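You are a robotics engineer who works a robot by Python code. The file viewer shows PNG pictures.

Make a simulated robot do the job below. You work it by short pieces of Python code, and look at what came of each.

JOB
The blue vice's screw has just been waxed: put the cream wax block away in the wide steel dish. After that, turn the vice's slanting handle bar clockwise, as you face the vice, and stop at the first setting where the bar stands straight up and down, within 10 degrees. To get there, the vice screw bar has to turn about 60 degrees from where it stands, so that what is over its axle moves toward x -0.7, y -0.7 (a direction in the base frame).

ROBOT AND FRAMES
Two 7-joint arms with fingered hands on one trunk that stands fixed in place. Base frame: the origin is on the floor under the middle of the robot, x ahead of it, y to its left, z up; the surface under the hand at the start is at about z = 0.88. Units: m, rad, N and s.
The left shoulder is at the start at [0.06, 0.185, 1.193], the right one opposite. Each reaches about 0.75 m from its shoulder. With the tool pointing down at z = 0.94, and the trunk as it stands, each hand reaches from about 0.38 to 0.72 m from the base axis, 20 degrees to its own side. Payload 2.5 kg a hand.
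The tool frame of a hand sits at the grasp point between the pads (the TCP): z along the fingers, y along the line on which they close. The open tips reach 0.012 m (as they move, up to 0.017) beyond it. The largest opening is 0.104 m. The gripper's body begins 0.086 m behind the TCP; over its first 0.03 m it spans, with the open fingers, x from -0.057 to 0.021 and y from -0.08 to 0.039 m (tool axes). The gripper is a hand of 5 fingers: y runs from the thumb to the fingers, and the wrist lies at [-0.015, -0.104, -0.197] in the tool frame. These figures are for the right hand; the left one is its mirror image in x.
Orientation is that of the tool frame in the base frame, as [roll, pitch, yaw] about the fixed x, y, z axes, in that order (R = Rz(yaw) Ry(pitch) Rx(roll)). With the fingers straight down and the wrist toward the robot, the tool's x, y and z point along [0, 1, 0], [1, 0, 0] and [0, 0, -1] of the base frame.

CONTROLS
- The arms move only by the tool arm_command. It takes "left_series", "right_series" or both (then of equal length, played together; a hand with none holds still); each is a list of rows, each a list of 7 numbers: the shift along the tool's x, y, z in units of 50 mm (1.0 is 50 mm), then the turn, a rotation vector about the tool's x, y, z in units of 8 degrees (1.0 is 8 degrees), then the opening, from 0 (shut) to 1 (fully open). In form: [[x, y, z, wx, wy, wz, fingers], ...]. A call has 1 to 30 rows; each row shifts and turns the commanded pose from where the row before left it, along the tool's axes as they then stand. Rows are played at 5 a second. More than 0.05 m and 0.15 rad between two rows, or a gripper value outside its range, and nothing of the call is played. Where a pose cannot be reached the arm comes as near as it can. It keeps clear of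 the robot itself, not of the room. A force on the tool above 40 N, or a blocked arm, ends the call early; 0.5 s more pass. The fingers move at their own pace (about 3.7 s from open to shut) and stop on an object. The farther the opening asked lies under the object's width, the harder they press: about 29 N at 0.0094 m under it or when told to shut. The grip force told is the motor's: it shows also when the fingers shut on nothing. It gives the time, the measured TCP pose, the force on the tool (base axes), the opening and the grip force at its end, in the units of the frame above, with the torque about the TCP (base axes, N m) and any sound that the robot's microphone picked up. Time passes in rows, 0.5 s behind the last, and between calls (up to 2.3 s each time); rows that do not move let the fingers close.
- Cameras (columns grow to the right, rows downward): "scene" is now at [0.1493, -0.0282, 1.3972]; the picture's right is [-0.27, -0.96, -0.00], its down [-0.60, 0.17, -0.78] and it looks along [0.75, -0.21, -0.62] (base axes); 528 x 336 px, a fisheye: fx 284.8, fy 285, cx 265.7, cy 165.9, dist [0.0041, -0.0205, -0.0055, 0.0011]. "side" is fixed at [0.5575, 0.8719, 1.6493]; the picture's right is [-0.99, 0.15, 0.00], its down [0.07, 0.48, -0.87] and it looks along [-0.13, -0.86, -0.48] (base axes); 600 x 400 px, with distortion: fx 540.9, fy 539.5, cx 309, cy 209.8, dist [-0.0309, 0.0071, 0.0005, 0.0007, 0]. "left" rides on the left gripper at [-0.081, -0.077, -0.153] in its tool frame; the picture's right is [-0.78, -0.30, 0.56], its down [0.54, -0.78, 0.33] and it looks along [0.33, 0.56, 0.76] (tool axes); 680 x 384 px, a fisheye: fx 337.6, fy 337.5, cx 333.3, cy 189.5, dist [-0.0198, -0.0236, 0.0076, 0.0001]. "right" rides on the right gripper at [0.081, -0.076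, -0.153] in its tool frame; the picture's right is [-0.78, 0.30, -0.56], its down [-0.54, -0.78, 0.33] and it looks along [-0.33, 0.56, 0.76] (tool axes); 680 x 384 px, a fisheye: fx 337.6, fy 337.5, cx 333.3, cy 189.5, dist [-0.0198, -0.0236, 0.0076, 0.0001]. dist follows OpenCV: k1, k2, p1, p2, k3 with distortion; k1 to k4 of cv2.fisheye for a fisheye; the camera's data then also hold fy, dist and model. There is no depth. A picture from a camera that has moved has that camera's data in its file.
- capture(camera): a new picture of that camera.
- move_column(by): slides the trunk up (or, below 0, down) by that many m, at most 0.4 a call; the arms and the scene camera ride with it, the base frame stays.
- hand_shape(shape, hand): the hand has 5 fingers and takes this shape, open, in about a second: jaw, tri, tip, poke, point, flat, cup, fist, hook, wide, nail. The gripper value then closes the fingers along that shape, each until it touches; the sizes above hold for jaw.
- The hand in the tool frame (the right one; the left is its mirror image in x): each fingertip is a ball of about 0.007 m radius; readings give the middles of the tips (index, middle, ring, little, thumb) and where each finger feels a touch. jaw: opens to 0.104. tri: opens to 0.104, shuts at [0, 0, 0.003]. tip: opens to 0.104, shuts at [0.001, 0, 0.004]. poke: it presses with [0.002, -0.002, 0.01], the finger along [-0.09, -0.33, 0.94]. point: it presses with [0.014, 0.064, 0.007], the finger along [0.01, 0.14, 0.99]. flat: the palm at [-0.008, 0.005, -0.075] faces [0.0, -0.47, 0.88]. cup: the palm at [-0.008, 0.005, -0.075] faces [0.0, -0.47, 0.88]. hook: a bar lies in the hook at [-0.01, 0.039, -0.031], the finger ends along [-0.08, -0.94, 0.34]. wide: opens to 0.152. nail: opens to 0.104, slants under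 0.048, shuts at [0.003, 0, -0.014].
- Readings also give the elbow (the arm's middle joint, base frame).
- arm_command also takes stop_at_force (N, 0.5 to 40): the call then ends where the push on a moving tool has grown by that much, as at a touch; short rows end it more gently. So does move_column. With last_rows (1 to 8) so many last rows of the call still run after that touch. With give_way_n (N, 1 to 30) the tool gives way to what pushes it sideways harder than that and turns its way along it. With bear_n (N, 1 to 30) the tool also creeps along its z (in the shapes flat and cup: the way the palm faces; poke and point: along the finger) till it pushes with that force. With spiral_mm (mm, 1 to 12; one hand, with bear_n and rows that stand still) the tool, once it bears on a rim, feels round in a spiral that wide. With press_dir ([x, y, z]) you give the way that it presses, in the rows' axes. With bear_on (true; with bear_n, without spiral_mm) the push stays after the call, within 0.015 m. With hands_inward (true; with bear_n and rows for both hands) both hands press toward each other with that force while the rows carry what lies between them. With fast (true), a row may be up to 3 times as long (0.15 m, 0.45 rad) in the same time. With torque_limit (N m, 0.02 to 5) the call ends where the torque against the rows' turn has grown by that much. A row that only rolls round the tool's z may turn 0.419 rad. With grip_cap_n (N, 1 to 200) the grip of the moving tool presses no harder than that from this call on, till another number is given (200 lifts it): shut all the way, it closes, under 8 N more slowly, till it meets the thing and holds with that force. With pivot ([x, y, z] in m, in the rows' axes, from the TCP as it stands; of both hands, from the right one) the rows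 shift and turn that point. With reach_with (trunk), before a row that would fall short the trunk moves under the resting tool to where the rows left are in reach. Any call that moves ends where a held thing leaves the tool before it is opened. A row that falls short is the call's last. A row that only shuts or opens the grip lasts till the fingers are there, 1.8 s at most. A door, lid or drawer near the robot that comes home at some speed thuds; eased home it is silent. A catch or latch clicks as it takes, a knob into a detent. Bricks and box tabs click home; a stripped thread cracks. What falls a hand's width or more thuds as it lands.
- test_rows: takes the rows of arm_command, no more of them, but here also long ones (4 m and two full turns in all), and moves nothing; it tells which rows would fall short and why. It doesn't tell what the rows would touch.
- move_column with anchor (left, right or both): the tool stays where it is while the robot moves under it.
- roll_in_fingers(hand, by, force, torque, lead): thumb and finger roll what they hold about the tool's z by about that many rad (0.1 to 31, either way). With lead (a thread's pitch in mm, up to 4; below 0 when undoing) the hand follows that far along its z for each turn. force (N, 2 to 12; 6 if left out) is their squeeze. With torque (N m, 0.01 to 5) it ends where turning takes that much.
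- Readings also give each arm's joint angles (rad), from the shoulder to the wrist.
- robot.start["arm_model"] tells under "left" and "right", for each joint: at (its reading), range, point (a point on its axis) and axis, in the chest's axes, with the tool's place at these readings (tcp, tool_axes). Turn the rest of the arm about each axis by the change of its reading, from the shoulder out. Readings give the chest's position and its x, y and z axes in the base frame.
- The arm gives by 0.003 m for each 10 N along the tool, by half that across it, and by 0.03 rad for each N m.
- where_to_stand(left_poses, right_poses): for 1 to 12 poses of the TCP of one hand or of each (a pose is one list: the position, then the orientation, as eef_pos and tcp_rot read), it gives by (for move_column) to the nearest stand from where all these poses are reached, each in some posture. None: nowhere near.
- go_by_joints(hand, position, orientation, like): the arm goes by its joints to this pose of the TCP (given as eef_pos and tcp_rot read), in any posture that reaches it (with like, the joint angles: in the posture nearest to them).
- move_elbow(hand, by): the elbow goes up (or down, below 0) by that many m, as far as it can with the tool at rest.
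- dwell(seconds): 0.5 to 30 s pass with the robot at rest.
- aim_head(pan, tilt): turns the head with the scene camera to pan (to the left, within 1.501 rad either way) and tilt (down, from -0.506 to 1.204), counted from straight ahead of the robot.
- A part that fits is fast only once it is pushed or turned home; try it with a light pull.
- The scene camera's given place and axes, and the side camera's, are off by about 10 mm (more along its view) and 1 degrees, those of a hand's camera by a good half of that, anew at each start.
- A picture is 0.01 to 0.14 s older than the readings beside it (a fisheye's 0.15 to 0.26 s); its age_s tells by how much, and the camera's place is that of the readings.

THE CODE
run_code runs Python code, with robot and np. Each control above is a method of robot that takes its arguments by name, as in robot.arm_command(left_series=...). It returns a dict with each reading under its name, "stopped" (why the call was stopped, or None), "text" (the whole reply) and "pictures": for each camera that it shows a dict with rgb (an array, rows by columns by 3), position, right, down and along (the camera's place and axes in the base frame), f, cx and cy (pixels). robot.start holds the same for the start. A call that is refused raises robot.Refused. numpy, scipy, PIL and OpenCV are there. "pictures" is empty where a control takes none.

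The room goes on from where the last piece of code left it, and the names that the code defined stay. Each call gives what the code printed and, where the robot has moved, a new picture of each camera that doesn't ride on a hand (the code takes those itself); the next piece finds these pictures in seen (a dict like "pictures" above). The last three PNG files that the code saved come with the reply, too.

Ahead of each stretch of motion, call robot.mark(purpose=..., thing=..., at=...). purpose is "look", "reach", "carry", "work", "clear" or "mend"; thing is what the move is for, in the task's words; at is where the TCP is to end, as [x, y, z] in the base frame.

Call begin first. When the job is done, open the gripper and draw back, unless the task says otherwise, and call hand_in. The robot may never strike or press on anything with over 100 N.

Request:
begin()

```text
The code runs in /workdir/runs/start0.
clock: 0.0
left_eef_pos: [0.4957, 0.1092, 1.2418]
left_tcp_rot: [-3.14, -0.001, 1.572]
left_contact_force: [0.2, 0.3, 0.1]
left_wrist_torque: [0.0, -0.02, -0.02]
left_width: 0.1037
left_grip_force: 0.1
left_shape: jaw
left_fingertips: [[-0.0059, 0.0584, 0.0032], [0.0115, 0.0586, 0.0035], [0.0279, 0.0596, 0.0001], [0.0428, 0.0563, -0.0192], [0.0001, -0.0589, 0.0021]]
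left_joint angles: [2.122, 0.569, -1.426, 1.485, 1.482, -1.655, 0.909]
left_elbow: [0.2603, 0.3151, 1.3225]
right_eef_pos: [0.4192, -0.3308, 1.2393]
right_tcp_rot: [3.141, -0.002, 1.568]
right_contact_force: [-0.1, 0.4, -0.2]
right_wrist_torque: [0.01, 0.0, 0.01]
right_width: 0.1038
right_grip_force: 0.0
right_shape: jaw
right_fingertips: [[0.0055, 0.0578, 0.0025], [-0.0099, 0.0592, 0.0036], [-0.028, 0.0592, -0.0005], [-0.0426, 0.0564, -0.019], [-0.0006, -0.0594, 0.0022]]
right_joint angles: [1.958, 1.19, -1.072, 1.656, -1.648, 1.833, -2.709]
right_elbow: [0.1653, -0.4276, 1.2457]
trunk travel left (down, up): [-0.748, 0.102]
chest position: [0.0041, -0.0006, 1.1942]
chest axes: [[1.0, -0.0002, -0.0036], [0.0002, 1.0, 0.0011], [0.0036, -0.0011, 1.0]]
head pan, tilt: [-0.276, 0.668]
at 0 s; pictures: scene, side
```

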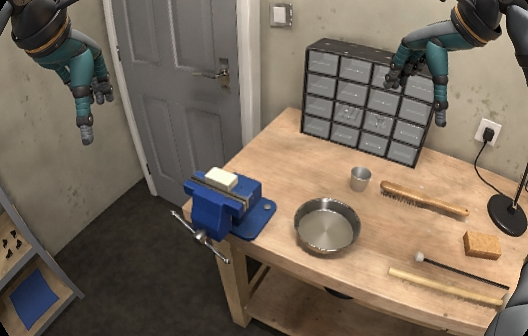

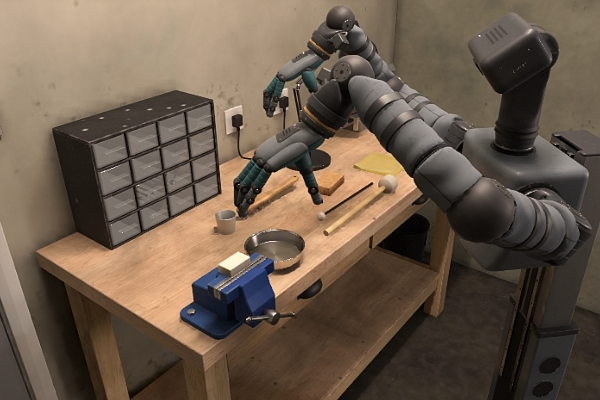

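```python
from PIL import Image
import cv2, json
st=robot.start
print(st.keys())
for k,p in st['pictures'].items():
    print(k,{a:(b if a!='rgb' else b.shape) for a,b in p.items()})
print(st['arm_model'])
def crop(p,box,s,name):
    im=Image.fromarray(p['rgb']).crop(box)
    im=im.resize((im.width*s,im.height*s),Image.BICUBIC); im.save(name)
crop(st['pictures']['scene'],(160,150,380,290),5,'a.png')
crop(st['pictures']['side'],(160,210,340,350),6,'b.png')
```

```text
dict_keys(['stopped', 'text', 'clock', 'left_eef_pos', 'left_tcp_rot', 'left_contact_force', 'left_wrist_torque', 'left_width', 'left_grip_force', 'left_shape', 'left_fingertips', 'left_joint angles', 'left_elbow', 'right_eef_pos', 'right_tcp_rot', 'right_contact_force', 'right_wrist_torque', 'right_width', 'right_grip_force', 'right_shape', 'right_fingertips', 'right_joint angles', 'right_elbow', 'trunk travel left (down, up)', 'chest position', 'chest axes', 'head pan, tilt', 'pictures', 'arm_model'])
scene {'position': array([ 0.1493, -0.0282,  1.3972]), 'right': array([-2.719e-01, -9.623e-01, -1.000e-04]), 'down': array([-0.5993,  0.1694, -0.7824]), 'along': array([ 0.7529, -0.2127, -0.6228]), 'f': 284.8, 'cx': 265.7, 'cy': 165.9, 'fy': 285.0, 'dist': array([ 0.0041, -0.0205, -0.0055,  0.0011]), 'model': 'fisheye', 'age_s': 0.165, 'rgb': (336, 528, 3)}
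right {'position': array([ 0.3429, -0.2501,  1.3917]), 'right': array([ 0.2963, -0.7774,  0.5548]), 'down': array([-0.7784, -0.5332, -0.3314]), 'along': array([ 0.5534, -0.3337, -0.7632]), 'f': 337.6, 'cx': 333.3, 'cy': 189.5, 'fy': 337.5, 'dist': array([-0.0198, -0.0236,  0.0076,  0.0001]), 'model': 'fisheye', 'age_s': 0.209, 'rgb': (384, 680, 3)}
left {'position': array([0.4188, 0.0276, 1.3942]), 'right': array([-0.2957, -0.7764, -0.5566]), 'down': array([-0.7764,  0.5348, -0.3336]), 'along': array([ 0.5566,  0.3335, -0.761 ]), 'f': 337.6, 'cx': 333.3, 'cy': 189.5, 'fy': 337.5, 'dist': array([-0.0198, -0.0236,  0.0076,  0.0001]), 'model': 'fisheye', 'age_s': 0.177, 'rgb': (384, 680, 3)}
side {'position': array([0.5575, 0.8719, 1.6493]), 'right': array([-0.9885,  0.151 ,  0.    ]), 'down': array([ 0.0732,  0.479 , -0.8748]), 'along': array([-0.1321, -0.8648, -0.4845]), 'f': 540.9, 'cx': 309.0, 'cy': 209.8, 'fy': 539.5, 'dist': array([-0.0309,  0.0071,  0.0005,  0.0007,  0.    ]), 'model': 'radial', 'age_s': 0.104, 'rgb': (400, 600, 3)}
{'left': {'at': [2.12197, 0.56968, -1.42663, 1.48597, 1.48126, -1.65492, 0.90844], 'range': [[-1.15192, 2.96706], [-0.40143, 2.56563], [-2.56563, 2.56563], [0.03491, 2.51327], [-2.86234, 2.86234], [-2.00713, 2.00713], [-3.00197, 3.00197]], 'point': [[0.0557, 0.1261, 0.0], [0.0557, 0.1863, 0.0], [0.1137, 0.23, 0.0358], [0.2565, 0.3154, 0.1277], [0.3058, 0.2636, 0.1717], [0.3817, 0.1276, 0.2481], [0.415, 0.1276, 0.2044]], 'axis': [[0.0, -1.0, 0.0011], [-0.5267, 0.0009, 0.85], [-0.7158, -0.5398, -0.443], [0.5872, -0.1219, -0.8002], [-0.4373, 0.7841, -0.4403], [-0.6259, -0.617, -0.477], [-0.6067, 0.0009, 0.7949]], 'slides': [False, False, False, False, False, False, False], 'tcp': [0.4873, 0.1123, 0.0515], 'tool_axes': [[-0.0015, 1.0, -0.0023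], [1.0, 0.0015, 0.0061], [0.0061, -0.0023, -1.0]]}, 'right': {'at': [1.95913, 1.19084, -1.07233, 1.65667, -1.64759, 1.83329, -2.7091], 'range': [[-1.15192, 2.96706], [-0.40143, 2.56563], [-2.56563, 2.56563], [0.03491, 2.51327], [-2.86234, 2.86234], [-2.00713, 2.00713], [-3.00197, 3.00197]], 'point': [[0.0557, -0.1235, 0.0003], [0.0557, -0.1837, 0.0004], [0.0835, -0.2589, 0.0119], [0.1597, -0.4279, 0.0539], [0.2115, -0.4128, 0.1183], [0.3051, -0.3426, 0.2463], [0.3385, -0.3427, 0.2025]], 'axis': [[0.0, -1.0, 0.0011], [0.382, -0.001, -0.9242], [0.3427, -0.9285, 0.1427], [-0.7457, -0.1766, 0.6424], [0.5398, 0.4049, 0.738], [-0.3321, 0.908, -0.2554], [0.6069, -0.0016, -0.7948]], 'slides': [False, False, False, False, False, False, False], 'tcp': [0.4109, -0.3279, 0.0497], 'tool_axes': [[0.0012, 1.0, -0.001], [1.0, -0.0012, 0.0064], [0.0064, -0.0011, -1.0]]}}
at 0 s; pictures: a.png, b.png
```

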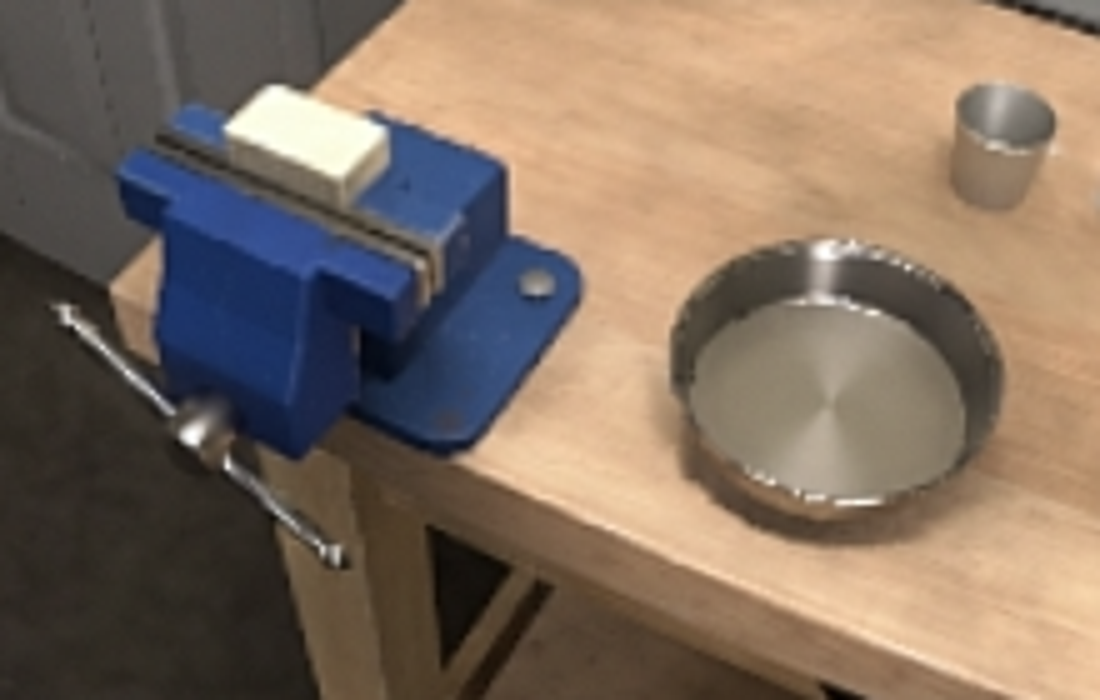

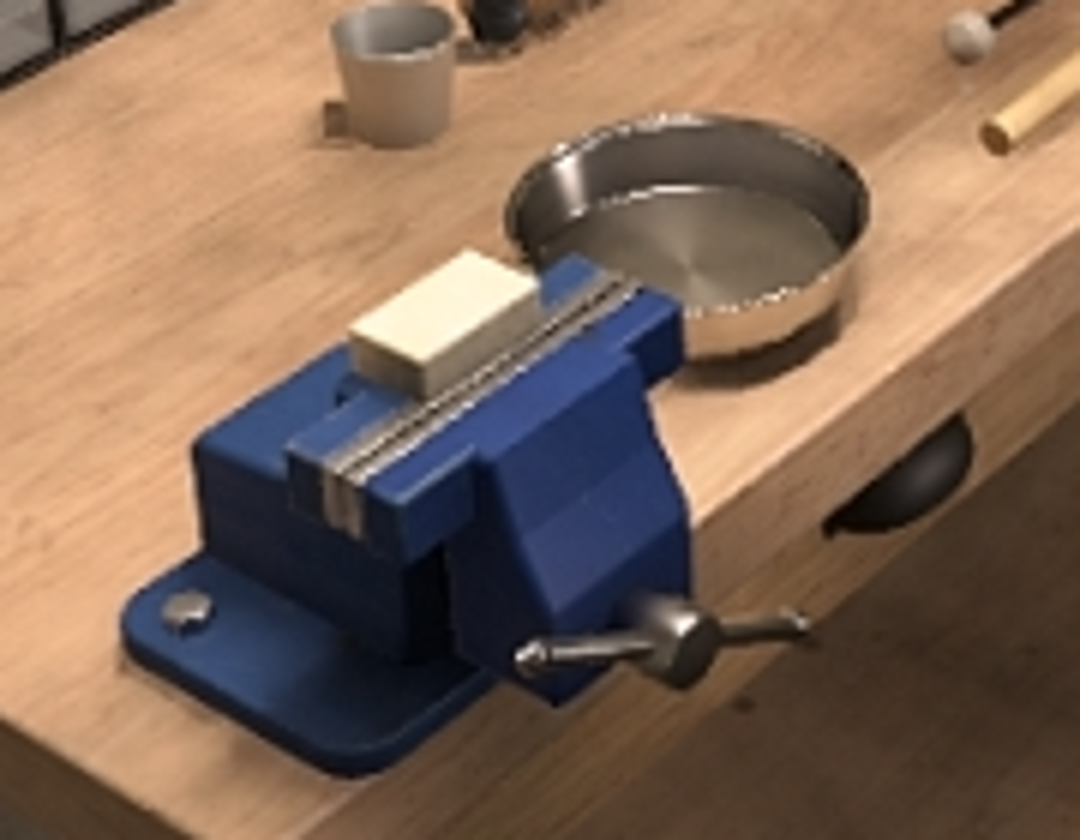

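```python
def ray(p,uv):
    K=np.array([[p['f'],0,p['cx']],[0,p['fy'],p['cy']],[0,0,1.]])
    pts=np.array(uv,float).reshape(1,1,2)
    if p['model']=='fisheye': n=cv2.fisheye.undistortPoints(pts,K,np.array(p['dist'],float)).ravel()
    else: n=cv2.undistortPoints(pts,K,np.array(p['dist'],float)).ravel()
    d=n[0]*np.array(p['right'])+n[1]*np.array(p['down'])+np.array(p['along'])
    return np.array(p['position']),d/np.linalg.norm(d)
def proj(p,X):
    X=np.array(X,float).reshape(-1,3)-p['position']
    C=X@np.array([p['right'],p['down'],p['along']]).T
    K=np.array([[p['f'],0,p['cx']],[0,p['fy'],p['cy']],[0,0,1.]])
    if p['model']=='fisheye': uv,_=cv2.fisheye.projectPoints(C.reshape(-1,1,3),np.zeros(3),np.zeros(3),K,np.array(p['dist'],float))
    else: uv,_=cv2.projectPoints(C,np.zeros(3),np.zeros(3),K,np.array(p['dist'],float))
    return uv.reshape(-1,2)
def tri(obs):
    A=np.zeros((3,3));b=np.zeros(3);rs=[]
    for p,uv in obs:
        o,d=ray(p,uv);M=np.eye(3)-np.outer(d,d);A+=M;b+=M@o;rs.append((o,M))
    X=np.linalg.solve(A,b)
    return X,[round(float(np.linalg.norm(M@(X-o))),4) for o,M in rs]
def onz(p,uv,z):
    o,d=ray(p,uv);return o+d*(z-o[2])/d[2]
np.set_printoptions(precision=4,suppress=True)
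P0=st['pictures']
S=lambda u,v:(P0['scene'],(160+(u+.5)/5-.5,150+(v+.5)/5-.5))
D=lambda u,v:(P0['side'],(160+(u+.5)/6-.5,210+(v+.5)/6-.5))
pairs={'wax front-left':(S(224,130),D(423,364)),'wax back-left':(S(273,85),D(350,326)),'wax back-right':(S(388,129),D(468,250)),'wax front-right':(S(343,178),D(539,281)),
'barL':(S(64,316),D(530,657)),'barR':(S(334,556),D(797,626)),'hub':(S(190,432),D(697,650)),'dish':(S(829,405),D(692,282)),'jaw FL':(S(120,172),D(402,503)),'jawFR':(S(393,298),D(683,308)),'cup':(S(1005,116),D(393,32))}
for k,v in pairs.items(): print(k,*tri(v))
Image.fromarray(P0['left']['rgb']).resize((1360,768),Image.BICUBIC).save('a.png')
Image.fromarray(P0['right']['rgb']).resize((1360,768),Image.BICUBIC).save('b.png')
```

```text
wax front-left [ 0.5838 -0.0226  1.0316] [0.0078, 0.0078]
wax back-left [ 0.6068 -0.046   1.0326] [0.007, 0.007]
wax back-right [ 0.566  -0.086   1.0331] [0.0071, 0.0071]
wax front-right [ 0.543  -0.0639  1.0326] [0.0073, 0.0073]
barL [0.5575 0.0575 0.9704] [0.0084, 0.0084]
barR [ 0.4636 -0.0314  0.8986] [0.0102, 0.0102]
hub [0.5058 0.0174 0.9377] [0.0142, 0.0142]
dish [ 0.4785 -0.2543  0.9016] [0.0106, 0.0106]
jaw FL [0.5938 0.0233 1.0106] [0.0083, 0.0083]
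jawFR [ 0.4949 -0.0714  1.0123] [0.0088, 0.0088]
cup [ 0.5922 -0.4003  0.9469] [0.0068, 0.0068]
at 0 s; pictures: a.png, b.png
```

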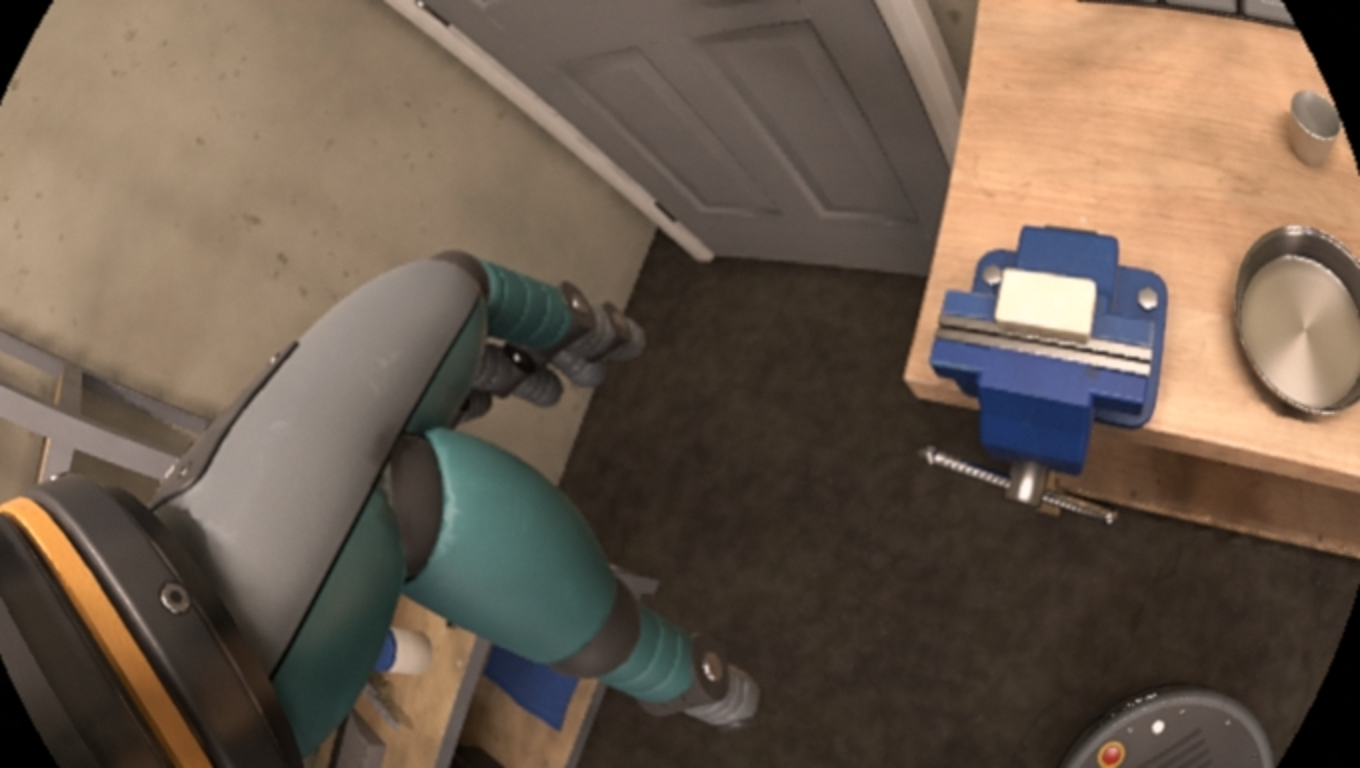

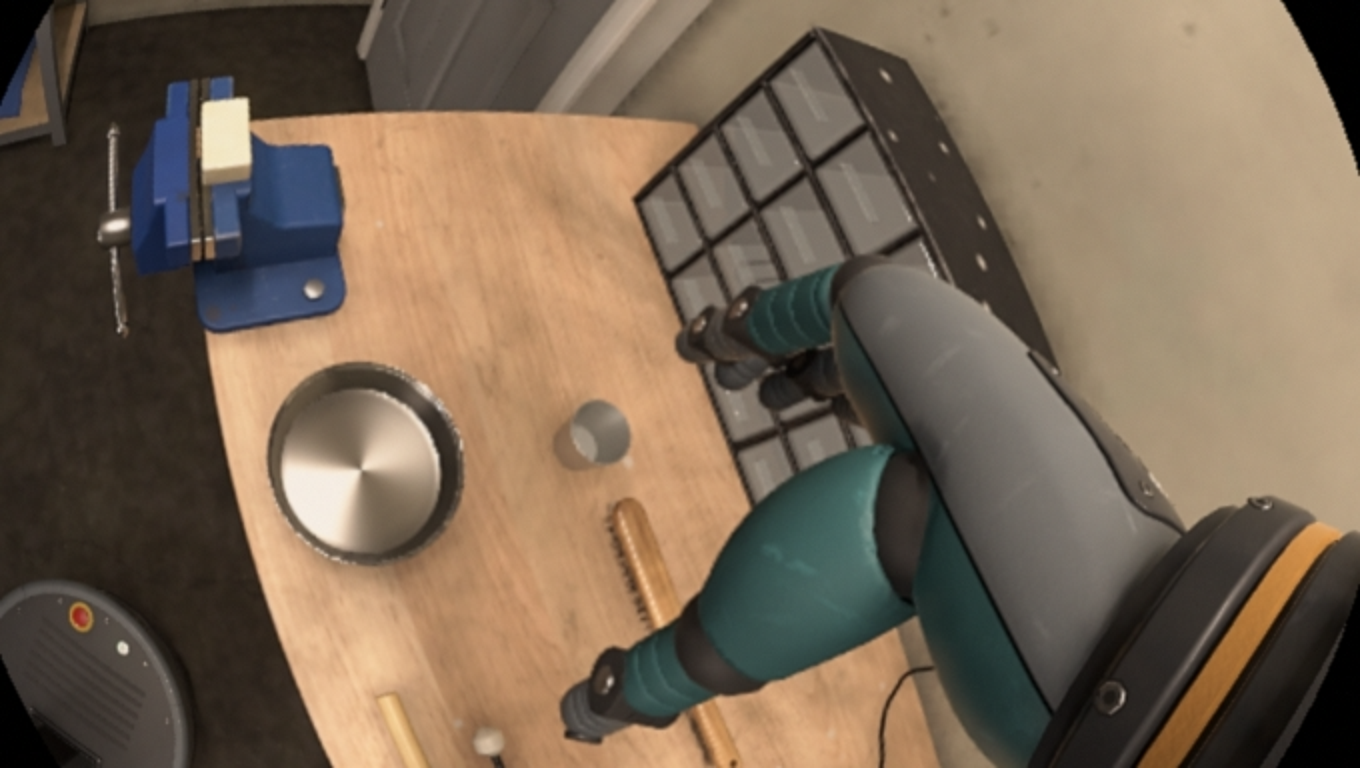

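```python
crop(P0['left'],(440,100,680,280),5,'a.png')
crop(P0['right'],(30,20,250,200),5,'b.png')
```

```text
at 0 s; pictures: a.png, b.png
```

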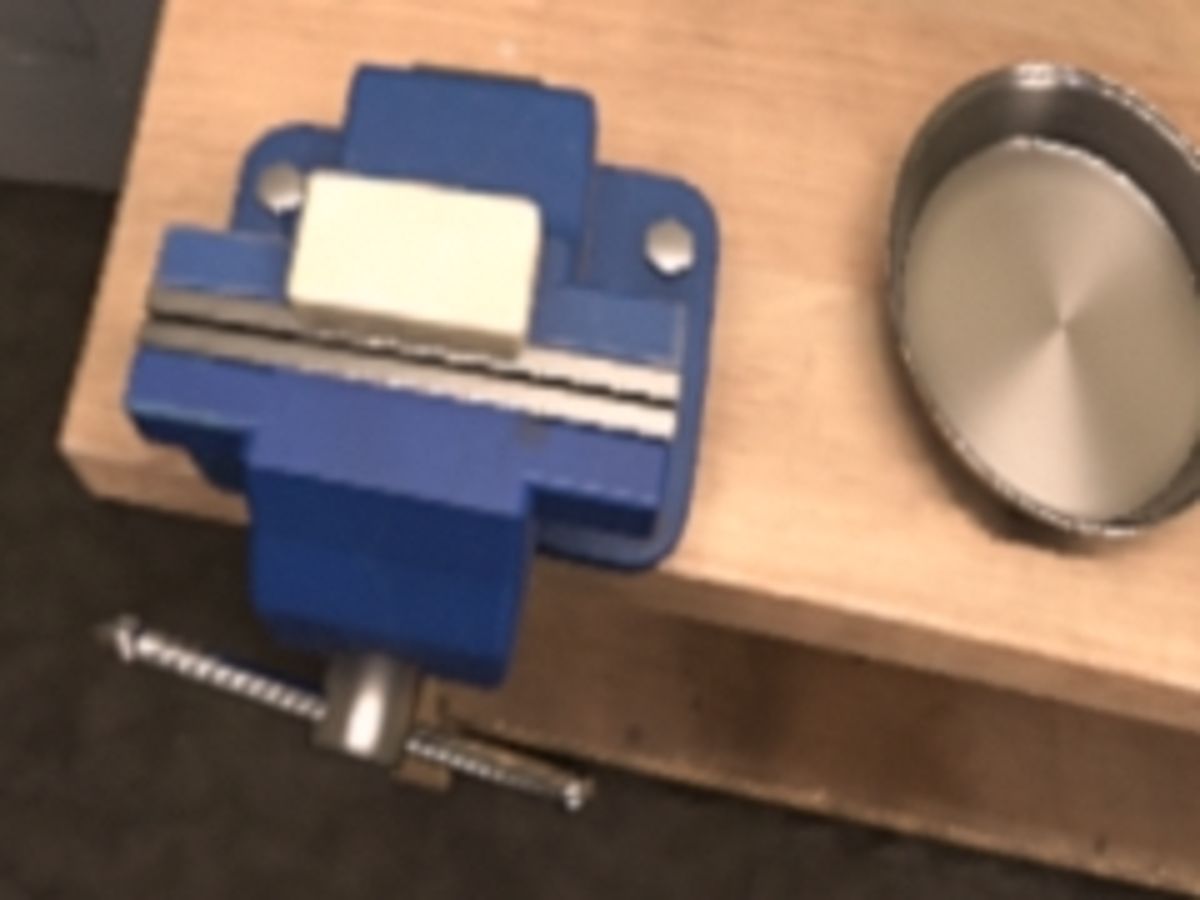

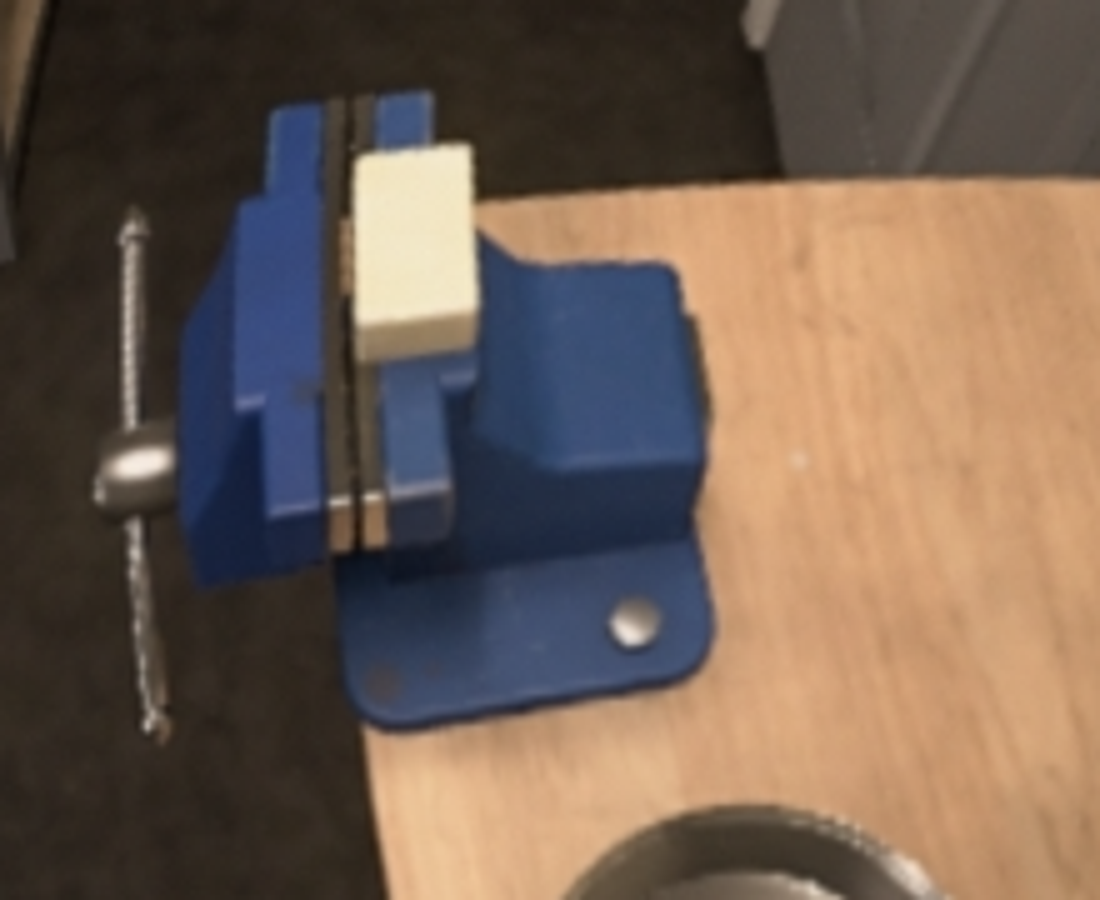

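```python
from scipy.optimize import least_squares
from scipy.spatial.transform import Rotation as Rot
def c(x0,y0,s): return lambda u,v:(x0+(u+.5)/s-.5,y0+(v+.5)/s-.5)
s_=c(160,150,5);d_=c(160,210,6);l_=c(440,100,5);r_=c(30,20,5);f2=c(0,0,2)
OBS={
'wFL':dict(scene=s_(224,130),side=d_(423,364),left=l_(288,298),right=r_(356,152)),
'wBL':dict(scene=s_(273,84),side=d_(349,326),left=l_(311,170),right=r_(472,142)),
'wBR':dict(scene=s_(389,129),side=d_(468,249),left=l_(541,200),right=r_(477,312)),
'wFR':dict(scene=s_(343,178),side=d_(540,281),left=l_(526,333),right=r_(358,325)),
'wFRb':dict(scene=s_(344,207),side=d_(540,321),left=l_(520,358),right=r_(361,362)),
'barL':dict(scene=s_(64,316),side=d_(533,657),left=l_(124,638),right=r_(134,229)),
'barR':dict(scene=s_(334,556),side=d_(797,626),left=l_(577,792),right=r_(155,724)),
'dish':dict(scene=s_(829,405),side=d_(692,282),left=l_(1062,324),right=f2(362,469)),
'jFL':dict(scene=s_(120,172),side=d_(402,503),left=l_(127,407),right=r_(272,108)),
'jFR':dict(scene=s_(393,298),side=d_(683,308),left=l_(658,504),right=r_(270,514)),
'jBL':dict(scene=s_(188,103),side=d_(288,445),left=l_(168,227),right=r_(432,91)),
'jBR':dict(scene=s_(463,214),side=d_(574,254),left=l_(684,303),right=r_(449,485)),
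'boltR':dict(scene=s_(536,282),left=l_(670,245),right=r_(634,620)),
'boltL':dict(side=d_(188,606),left=l_(283,187)),
'cup':dict(scene=s_(1005,116),side=d_(393,32),left=f2(1315,116),right=f2(601,432)),
'speck':dict(left=l_(508,47),right=r_(798,461)),
'tcorner':dict(scene=s_(110,287),left=l_(60,443),side=(203,356)),
}
def adj(p,x):
    q=dict(p);R=Rot.from_rotvec(x[3:6]).as_matrix()
    q['position']=p['position']+x[:3]
    for k in('right','down','along'):q[k]=R@p[k]
    return q
cams=['scene','side','left','right'];names=list(OBS)
X0=np.array([tri([(P0[k],uv) for k,uv in OBS[n].items()])[0] for n in names])
def res(x):
    r=[];Q={k:adj(P0[k],x[6*i:6*i+6]) for i,k in enumerate(cams)}
    X=x[24:].reshape(-1,3)
    for n,Xn in zip(names,X):
        for k,uv in OBS[n].items(): r+=list((proj(Q[k],Xn)[0]-uv)/0.5)
    for i,k in enumerate(cams):
        s=1 if i<2 else .55
        r+=list(x[6*i:6*i+3]/(0.007*s))+list(x[6*i+3:6*i+6]/(0.011*s))
    return np.array(r)
sol=least_squares(res,np.r_[np.zeros(24),X0.ravel()],x_scale=0.01)
print(sol.cost,len(sol.fun));print(sol.x[:24].reshape(4,6))
PT=dict(zip(names,sol.x[24:].reshape(-1,3)))
cov=np.linalg.inv(sol.jac.T@sol.jac);sd=np.sqrt(np.diag(cov))[24:].reshape(-1,3)
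for n,s in zip(names,sd):print(n,PT[n],s)
Q0={k:adj(P0[k],sol.x[6*i:6*i+6]) for i,k in enumerate(cams)}
for a,b in[('wFL','wFR'),('wBL','wBR'),('wFL','wBL'),('wFR','wBR'),('jFL','jFR'),('jBL','jBR'),('barL','barR')]:
    d=PT[a]-PT[b];print(a,b,np.linalg.norm(d),np.degrees(np.arctan2(d[1],d[0])),np.degrees(np.arcsin(d[2]/np.linalg.norm(d))))
```

```text
27.682369344209516 148
[[-0.0098  0.0011  0.0004  0.0053  0.0087  0.0033]
 [ 0.0007 -0.002  -0.0042  0.0011 -0.0081  0.006 ]
 [-0.0009  0.0012  0.0011 -0.0021  0.0023 -0.0003]
 [ 0.0037 -0.0009  0.0001  0.0025 -0.0031 -0.0039]]
wFL [ 0.5906 -0.0207  1.0211] [0.0034 0.003  0.0042]
wBL [ 0.6153 -0.0453  1.0212] [0.0035 0.003  0.0042]
wBR [ 0.5731 -0.0878  1.0206] [0.0034 0.003  0.0043]
wFR [ 0.5488 -0.064   1.0208] [0.0033 0.003  0.0042]
wFRb [ 0.5502 -0.0637  1.0035] [0.0033 0.003  0.0043]
barL [0.5618 0.0601 0.9598] [0.0034 0.0031 0.0045]
barR [ 0.4676 -0.0336  0.8831] [0.0033 0.0031 0.0052]
dish [ 0.4862 -0.2639  0.8824] [0.0035 0.0038 0.0058]
jFL [0.5995 0.0272 1.0013] [0.0034 0.003  0.0043]
jFR [ 0.5014 -0.0727  0.9993] [0.0031 0.003  0.0043]
jBL [ 0.6365 -0.0084  1.0013] [0.0036 0.0031 0.0043]
jBR [ 0.5371 -0.1089  1.0009] [0.0033 0.003  0.0044]
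boltR [ 0.5864 -0.1532  0.8972] [0.0038 0.0034 0.0056]
boltL [ 0.6817 -0.058   0.8985] [0.004  0.0035 0.0052]
cup [ 0.6037 -0.4159  0.9247] [0.0042 0.0051 0.0061]
speck [ 0.6861 -0.161   0.8761] [0.0046 0.0036 0.0063]
tcorner [0.6593 0.0532 0.8732] [0.0039 0.0034 0.0052]
wFL wFR 0.060209738318265885 46.00156820484269 0.2831754162239843
wBL wBR 0.05988705208994981 45.28536264609011 0.6139830033377583
wFL wBL 0.03480769466547132 135.07838446586445 -0.10465029542435529
wFR wBR 0.03405652166297942 135.61334559192085 0.4720572645899004
jFL jFR 0.14007181844563218 45.516453145142464 0.8354601042102207
jBL jBR 0.14137455328809378 45.302699955449036 0.14039617866379625
barL barR 0.1534281219049996 44.8446682476869 29.999552970611724
at 0 s; pictures: none, as the robot has not moved
```

```python
from scipy.spatial.transform import Slerp
def Rdown(yawdeg):
    y=np.array([np.cos(np.radians(yawdeg)),np.sin(np.radians(yawdeg)),0]);z=np.array([0,0,-1.])
    return np.c_[np.cross(y,z),y,z]
def pose(r,h): return np.array(r[h+'_eef_pos'],float),Rot.from_euler('xyz',r[h+'_tcp_rot']).as_matrix()
def rows_from(p,R,poses):
    rows=[]
    for q,Rq,g in poses:
        rows.append([float(v) for v in np.r_[R.T@(q-p)/0.05,Rot.from_matrix(R.T@Rq).as_rotvec()/np.radians(8),g]]);p,R=q,Rq
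    return rows
def eul(R): return list(Rot.from_matrix(R).as_euler('xyz'))
W=np.mean([PT[k] for k in('wFL','wFR','wBL','wBR')],0);DI=PT['dish'];print(W)
up=np.array([0,0,1.])
for h,y1,y2 in[('right',45.4,45.4),('right',45.4,10),('right',-44.6,-44.6),('right',-44.6,-20),('left',-44.6,-44.6)]:
    p,R=pose(st,h)
    ps=[(W+up*.08,Rdown(y1),.7),(W,Rdown(y1),.7),(W+up*.04,Rdown(y1),.7),(DI+up*.15,Rdown(y2),.7),(DI+up*.02,Rdown(y2),.7)]
    r=robot.test_rows(**{h+'_series':rows_from(p,R,ps)})
    print(h,y1,y2,r['text'])
# dish rim
for k,uvs in dict(right=[f2(268,463),f2(464,463),f2(364,362),f2(366,565)],scene=[s_(670,365),s_(1003,375),s_(835,240),s_(835,503)],side=[d_(505,212),d_(870,212),d_(690,113),d_(700,314)]).items():
    for z in(.915,.925):
        X=np.array([onz(Q0[k],uv,z) for uv in uvs]);print(k,z,X.mean(0),np.linalg.norm(X[:,:2]-DI[:2],axis=1))
```

```text
[ 0.5819 -0.0545  1.0209]
right 45.4 45.4 right hand would fall short: row 1, 2, 3, 4, 5 (row 1: joint 7 at its end (1 is at the shoulder); short by 0.075 m and 0.192 rad; another posture of the arm reaches the last pose; with reach_with the robot looks for a place from which the rows are in reach)
right fingertips at the last pose, as now bent (base frame): [[0.521, -0.217, 0.9], [0.534, -0.229, 0.899], [0.546, -0.241, 0.903], [0.556, -0.252, 0.922], [0.444, -0.305, 0.901]]
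right 45.4 10 right hand would fall short: row 1, 2, 3, 4 (row 1: joint 7 at its end (1 is at the shoulder); short by 0.075 m and 0.192 rad; another posture of the arm reaches the last pose; with reach_with the robot looks for a place from which the rows are in reach)
right fingertips at the last pose, as now bent (base frame): [[0.541, -0.247, 0.9], [0.545, -0.263, 0.899], [0.548, -0.28, 0.903], [0.549, -0.295, 0.922], [0.427, -0.273, 0.901]]
right -44.6 -44.6 every row is in reach
right fingertips at the last pose, as now bent (base frame): [[0.531, -0.299, 0.9], [0.519, -0.312, 0.899], [0.508, -0.324, 0.903], [0.496, -0.334, 0.922], [0.443, -0.222, 0.901]]
right -44.6 -20 every row is in reach
right fingertips at the last pose, as now bent (base frame): [[0.542, -0.277, 0.9], [0.537, -0.293, 0.899], [0.531, -0.309, 0.903], [0.524, -0.323, 0.922], [0.43, -0.243, 0.901]]
left -44.6 -44.6 left hand would fall short: row 4, 5 (row 4: the arm would meet the robot's body; short by 0.03 m and 0.0 rad; no clear posture reaches the last pose from here; it does with the tool turned by [-0.192, -0.192, 0.0] rad about the base axes; with reach_with the robot looks for a place from which the rows are in reach)
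left fingertips at the last pose, as now bent (base frame): [[0.523, -0.308, 0.9], [0.536, -0.297, 0.899], [0.548, -0.285, 0.903], [0.557, -0.272, 0.922], [0.444, -0.222, 0.901]]
right 0.915 [ 0.4839 -0.2624  0.915 ] [0.0754 0.0742 0.0753 0.0752]
right 0.925 [ 0.481  -0.2621  0.925 ] [0.0757 0.071  0.0714 0.0762]
scene 0.915 [ 0.4833 -0.2624  0.915 ] [0.0753 0.0756 0.076  0.0768]
scene 0.925 [ 0.4762 -0.2575  0.925 ] [0.077  0.0731 0.0659 0.0838]
side 0.915 [ 0.4838 -0.2651  0.915 ] [0.0751 0.0765 0.0799 0.0749]
side 0.925 [ 0.4848 -0.2496  0.925 ] [0.0742 0.0784 0.0633 0.0894]
at 0 s; pictures: scene, side
```

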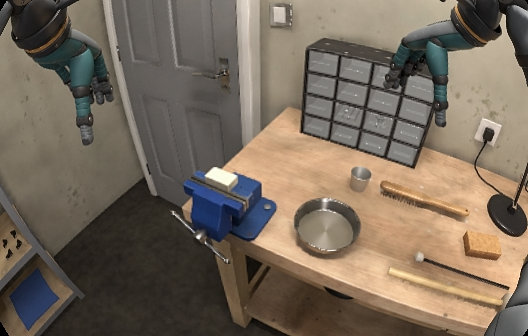

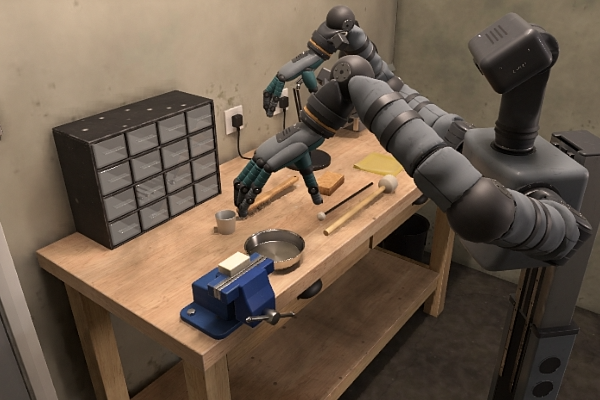

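```python
def ease(t): return t*t*(3-2*t)
def bez(P,t):
    P=[np.array(p,float) for p in P]
    while len(P)>1:P=[a+(b-a)*t for a,b in zip(P[:-1],P[1:])]
    return P[0]
def path(ctrl,R0,R1,g,n):
    sl=Slerp([0,1],Rot.from_matrix([R0,R1]))
    return [(bez(ctrl,ease(i/n)),sl(ease(i/n)).as_matrix(),g) for i in range(1,n+1)]
def show(r,h):
    print('stopped',r['stopped'],'clock',r['clock'])
    for k in r:
        if k.startswith(h+'_') or k in('chest position',) or 'sound' in k or 'touch' in k: print(' ',k,r[k])
Rw=Rdown(-44.6)
G=W+Rw[:,0]*0.004
pre=G+up*0.045
p,R=pose(st,'right')
ps=path([p,p+(pre-p)*np.array([.8,.8,.55]),pre],R,Rw,0.6,14)
rows=rows_from(p,R,ps)
t=robot.test_rows(right_series=rows)['text'];print(t)
if t.startswith('every row'):
    robot.mark(purpose='reach',thing='cream wax block',at=[float(v) for v in G])
    r=robot.arm_command(right_series=rows);print(r['text'])
    P1={k:robot.capture(camera=k)['pictures'][k] for k in('right','left')}
    Image.fromarray(P1['right']['rgb']).resize((1360,768),Image.BICUBIC).save('a.png')
    Image.fromarray(P1['left']['rgb']).resize((1360,768),Image.BICUBIC).save('b.png')
```

```text
every row is in reach
right fingertips at the last pose, as now bent (base frame): [[0.629, -0.087, 1.063], [0.618, -0.099, 1.062], [0.606, -0.112, 1.066], [0.594, -0.121, 1.085], [0.541, -0.009, 1.064]]
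clock: 3.9
left_eef_pos: [0.4956, 0.1112, 1.2418]
left_tcp_rot: [-3.14, -0.001, 1.572]
left_contact_force: [-0.4, -0.2, 0.3]
left_wrist_torque: [-0.04, 0.0, -0.01]
left_width: 0.1037
left_grip_force: 0.0
left_shape: jaw
left_fingertips: [[-0.0059, 0.0584, 0.0032], [0.0115, 0.0586, 0.0035], [0.0279, 0.0596, 0.0001], [0.0428, 0.0563, -0.0192], [0.0001, -0.0589, 0.0021]]
left_joint angles: [2.124, 0.572, -1.426, 1.491, 1.482, -1.658, 0.911]
left_elbow: [0.2598, 0.3151, 1.3202]
right_eef_pos: [0.5833, -0.0501, 1.0645]
right_tcp_rot: [3.14, 0.003, 0.797]
right_contact_force: [1.2, 0.0, -0.1]
right_wrist_torque: [0.02, 0.02, -0.02]
right_width: 0.0628
right_grip_force: 0.2
right_shape: jaw
right_fingertips: [[0.0057, 0.038, 0.0041], [-0.0099, 0.0381, 0.0041], [-0.0263, 0.0388, 0.0005], [-0.0428, 0.0413, -0.0116], [0.0003, -0.0391, 0.0032]]
right_joint angles: [1.684, 0.056, -1.473, 0.993, -2.189, 1.778, -1.545]
right_elbow: [0.3292, -0.1793, 1.2261]
right joints allow a turn about the tool's z of: [0.349, -1.396]
trunk travel left (down, up): [-0.748, 0.102]
chest position: [0.0049, 0.0002, 1.193]
chest axes: [[1.0, 0.0, -0.0046], [0.0, 1.0, -0.0007], [0.0046, 0.0007, 1.0]]
head pan, tilt: [-0.276, 0.668]
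at 4 s; pictures: scene, side, a.png, b.png
```

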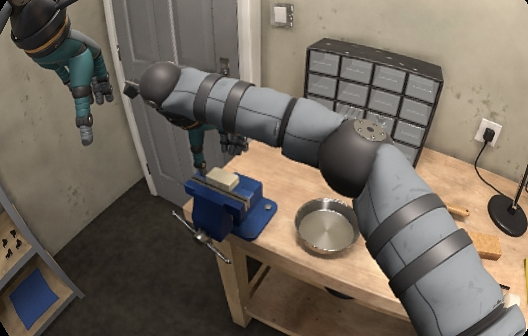

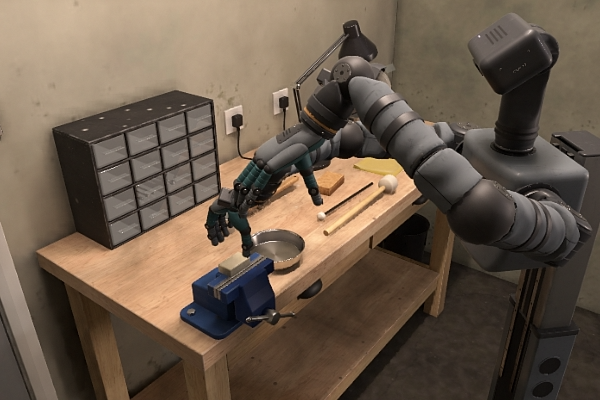

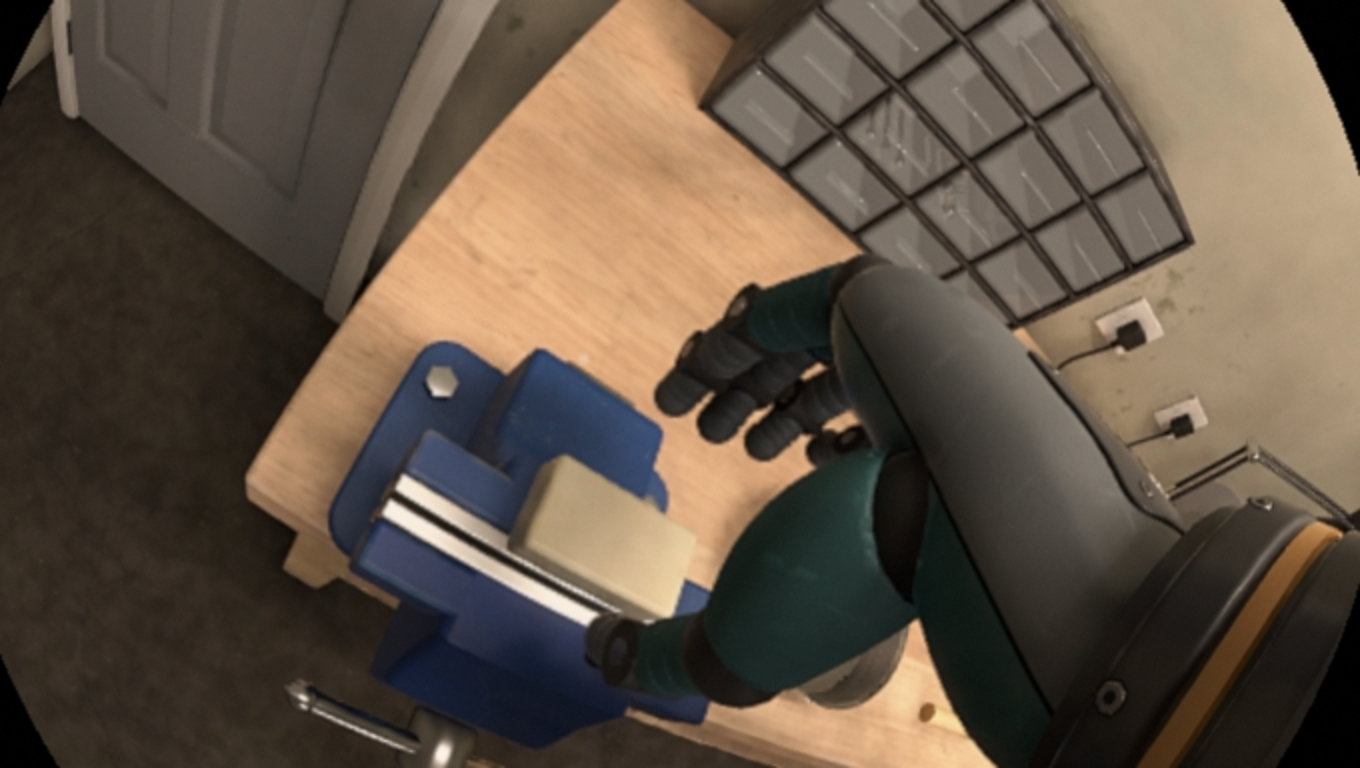

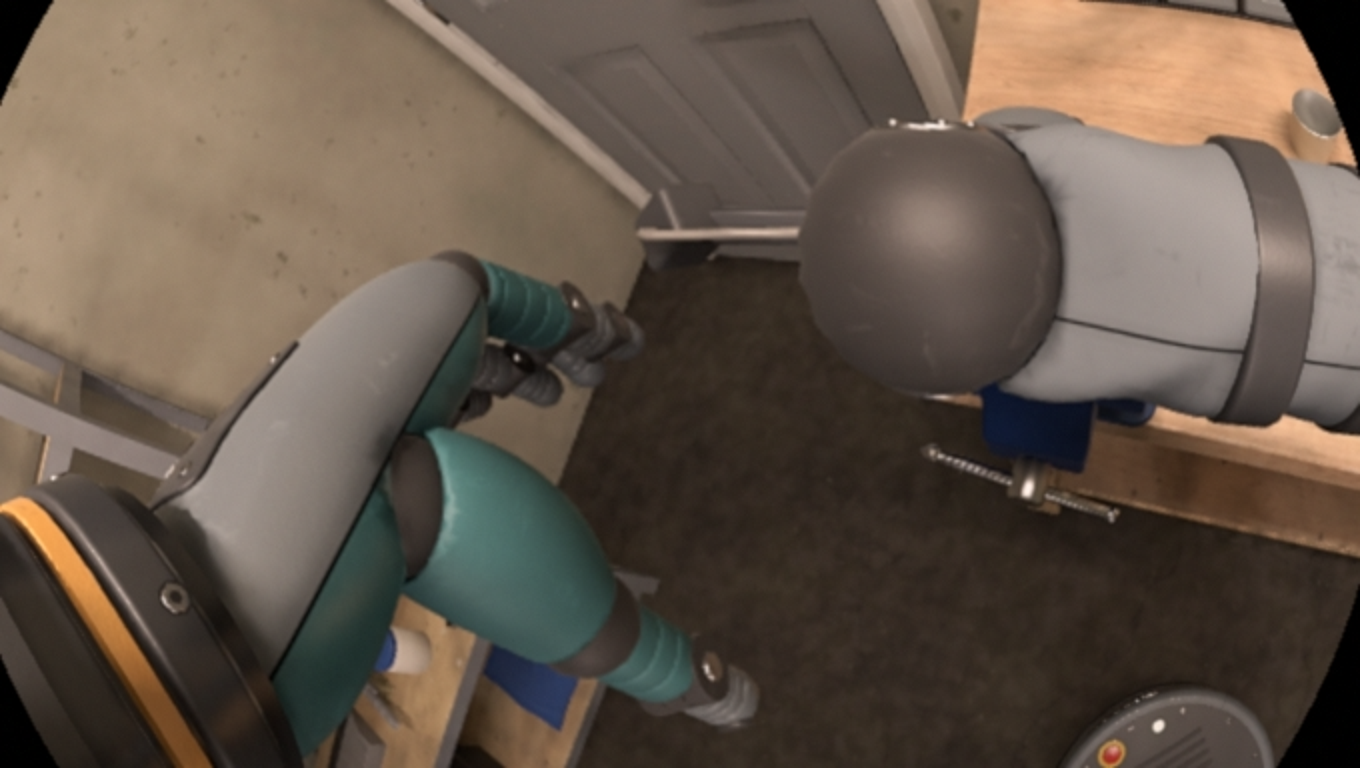

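```python
PICS={'scene':('scene',P0['scene']),'side':('side',P0['side']),'left':('left',P0['left']),'right':('right',P0['right']),'right1':('right',P1['right'])}
for n,uv in dict(wFL=(524,545),wBL=(563,455),wBR=(697,536),jFL=(351,565),jBL=(428,430),boltL=(441,381),barL=(301,695),speck=(584,358),tcorner=(246,480)).items(): OBS[n]['right1']=f2(*uv)
p1,R1=pose(r,'right');ft=p1+np.array(r['right_fingertips'])@R1.T
KNOWN=[('right1',ft[0],f2(673,398),1.),('right1',ft[1],f2(716,425),1.),('right1',ft[2],f2(763,443),1.)]
def adj2(p,x):
    q=dict(p);C=np.array([p['right'],p['down'],p['along']]).T
    q['position']=p['position']+C@x[:3];C2=C@Rot.from_rotvec(x[3:6]).as_matrix()
    q['right'],q['down'],q['along']=C2.T
    return q
def BA():
    global PT,CAL
    names=list(OBS)
    X0=np.array([tri([(PICS[k][1],uv) for k,uv in OBS[n].items()])[0] for n in names])
    def res(x):
        r=[];cal={k:x[6*i:6*i+6] for i,k in enumerate(cams)}
        Q={k:adj2(p,cal[cn]) for k,(cn,p) in PICS.items()}
        for n,Xn in zip(names,x[24:].reshape(-1,3)):
            for k,uv in OBS[n].items(): r+=list((proj(Q[k],Xn)[0]-uv)/(0.5 if k in cams else .8))
        for k,X,uv,s in KNOWN: r+=list((proj(Q[k],X)[0]-uv)/s)
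        for i,k in enumerate(cams):
            s=1 if i<2 else .55
            r+=list(x[6*i:6*i+3]/(np.array([.006,.006,.01])*s))+list(x[6*i+3:6*i+6]/(0.011*s))
        return np.array(r)
    sol=least_squares(res,np.r_[np.zeros(24),X0.ravel()],x_scale=0.01)
    print(sol.cost,len(sol.fun));print(sol.x[:24].reshape(4,6))
    PT=dict(zip(names,sol.x[24:].reshape(-1,3)));CAL={k:sol.x[6*i:6*i+6] for i,k in enumerate(cams)}
    sd=np.sqrt(np.diag(np.linalg.inv(sol.jac.T@sol.jac)))[24:].reshape(-1,3)
    for n,s in zip(names,sd):print(n,PT[n],s)
BA()
W=np.mean([PT[k] for k in('wFL','wFR','wBL','wBR')],0);print(W)
def overlay(p,cam,X,box,s,name):
    q=adj2(p,CAL[cam]);im=np.array(Image.fromarray(p['rgb']).crop(box).resize(((box[2]-box[0])*s,(box[3]-box[1])*s),Image.BICUBIC))
    for u,v in proj(q,X): cv2.circle(im,(int((u-box[0]+.5)*s),int((v-box[1]+.5)*s)),3,(255,0,0),-1)
    Image.fromarray(im).save(name)
overlay(seen['side'],'side',np.r_[ft,list(PT.values())],(160,190,340,350),6,'a.png')
overlay(P1['right'],'right',np.r_[ft,list(PT.values())],(100,130,480,384),3,'b.png')
```

```text
42.898337366633186 172
[[ 0.002   0.0043 -0.006  -0.0102  0.0004 -0.0014]
 [-0.0022  0.0022  0.0157  0.001  -0.0068  0.0044]
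 [ 0.0012  0.0005 -0.0018  0.0006  0.0073  0.0002]
 [ 0.0019 -0.0026  0.0016 -0.003   0.0023  0.005 ]]
wFL [ 0.5871 -0.0247  1.0251] [0.0006 0.0013 0.0016]
wBL [ 0.6112 -0.0488  1.0251] [0.0006 0.0013 0.0016]
wBR [ 0.5699 -0.0906  1.0241] [0.0006 0.0013 0.0015]
wFR [ 0.5457 -0.0672  1.0247] [0.0008 0.0013 0.0016]
wFRb [ 0.5472 -0.0669  1.0076] [0.0008 0.0013 0.0016]
barL [0.5586 0.0548 0.9642] [0.0007 0.0015 0.0018]
barR [ 0.4653 -0.0373  0.8886] [0.0009 0.0016 0.0019]
dish [ 0.4831 -0.2651  0.8887] [0.0011 0.0014 0.0021]
jFL [0.5967 0.0238 1.0043] [0.0006 0.0014 0.0018]
jFR [ 0.4988 -0.0757  1.0035] [0.0008 0.0014 0.0016]
jBL [ 0.6326 -0.0127  1.0052] [0.0006 0.0013 0.0018]
jBR [ 0.534  -0.1115  1.0052] [0.0008 0.0013 0.0016]
boltR [ 0.5824 -0.1558  0.9029] [0.0012 0.0014 0.0024]
boltL [ 0.6774 -0.062   0.9033] [0.0009 0.0015 0.0025]
cup [ 0.599  -0.4154  0.9309] [0.0015 0.0017 0.0025]
speck [ 0.6813 -0.164   0.8816] [0.001  0.0013 0.0023]
tcorner [0.6551 0.0474 0.8779] [0.0009 0.0015 0.0023]
[ 0.5785 -0.0578  1.0248]
at 4 s; pictures: a.png, b.png
```

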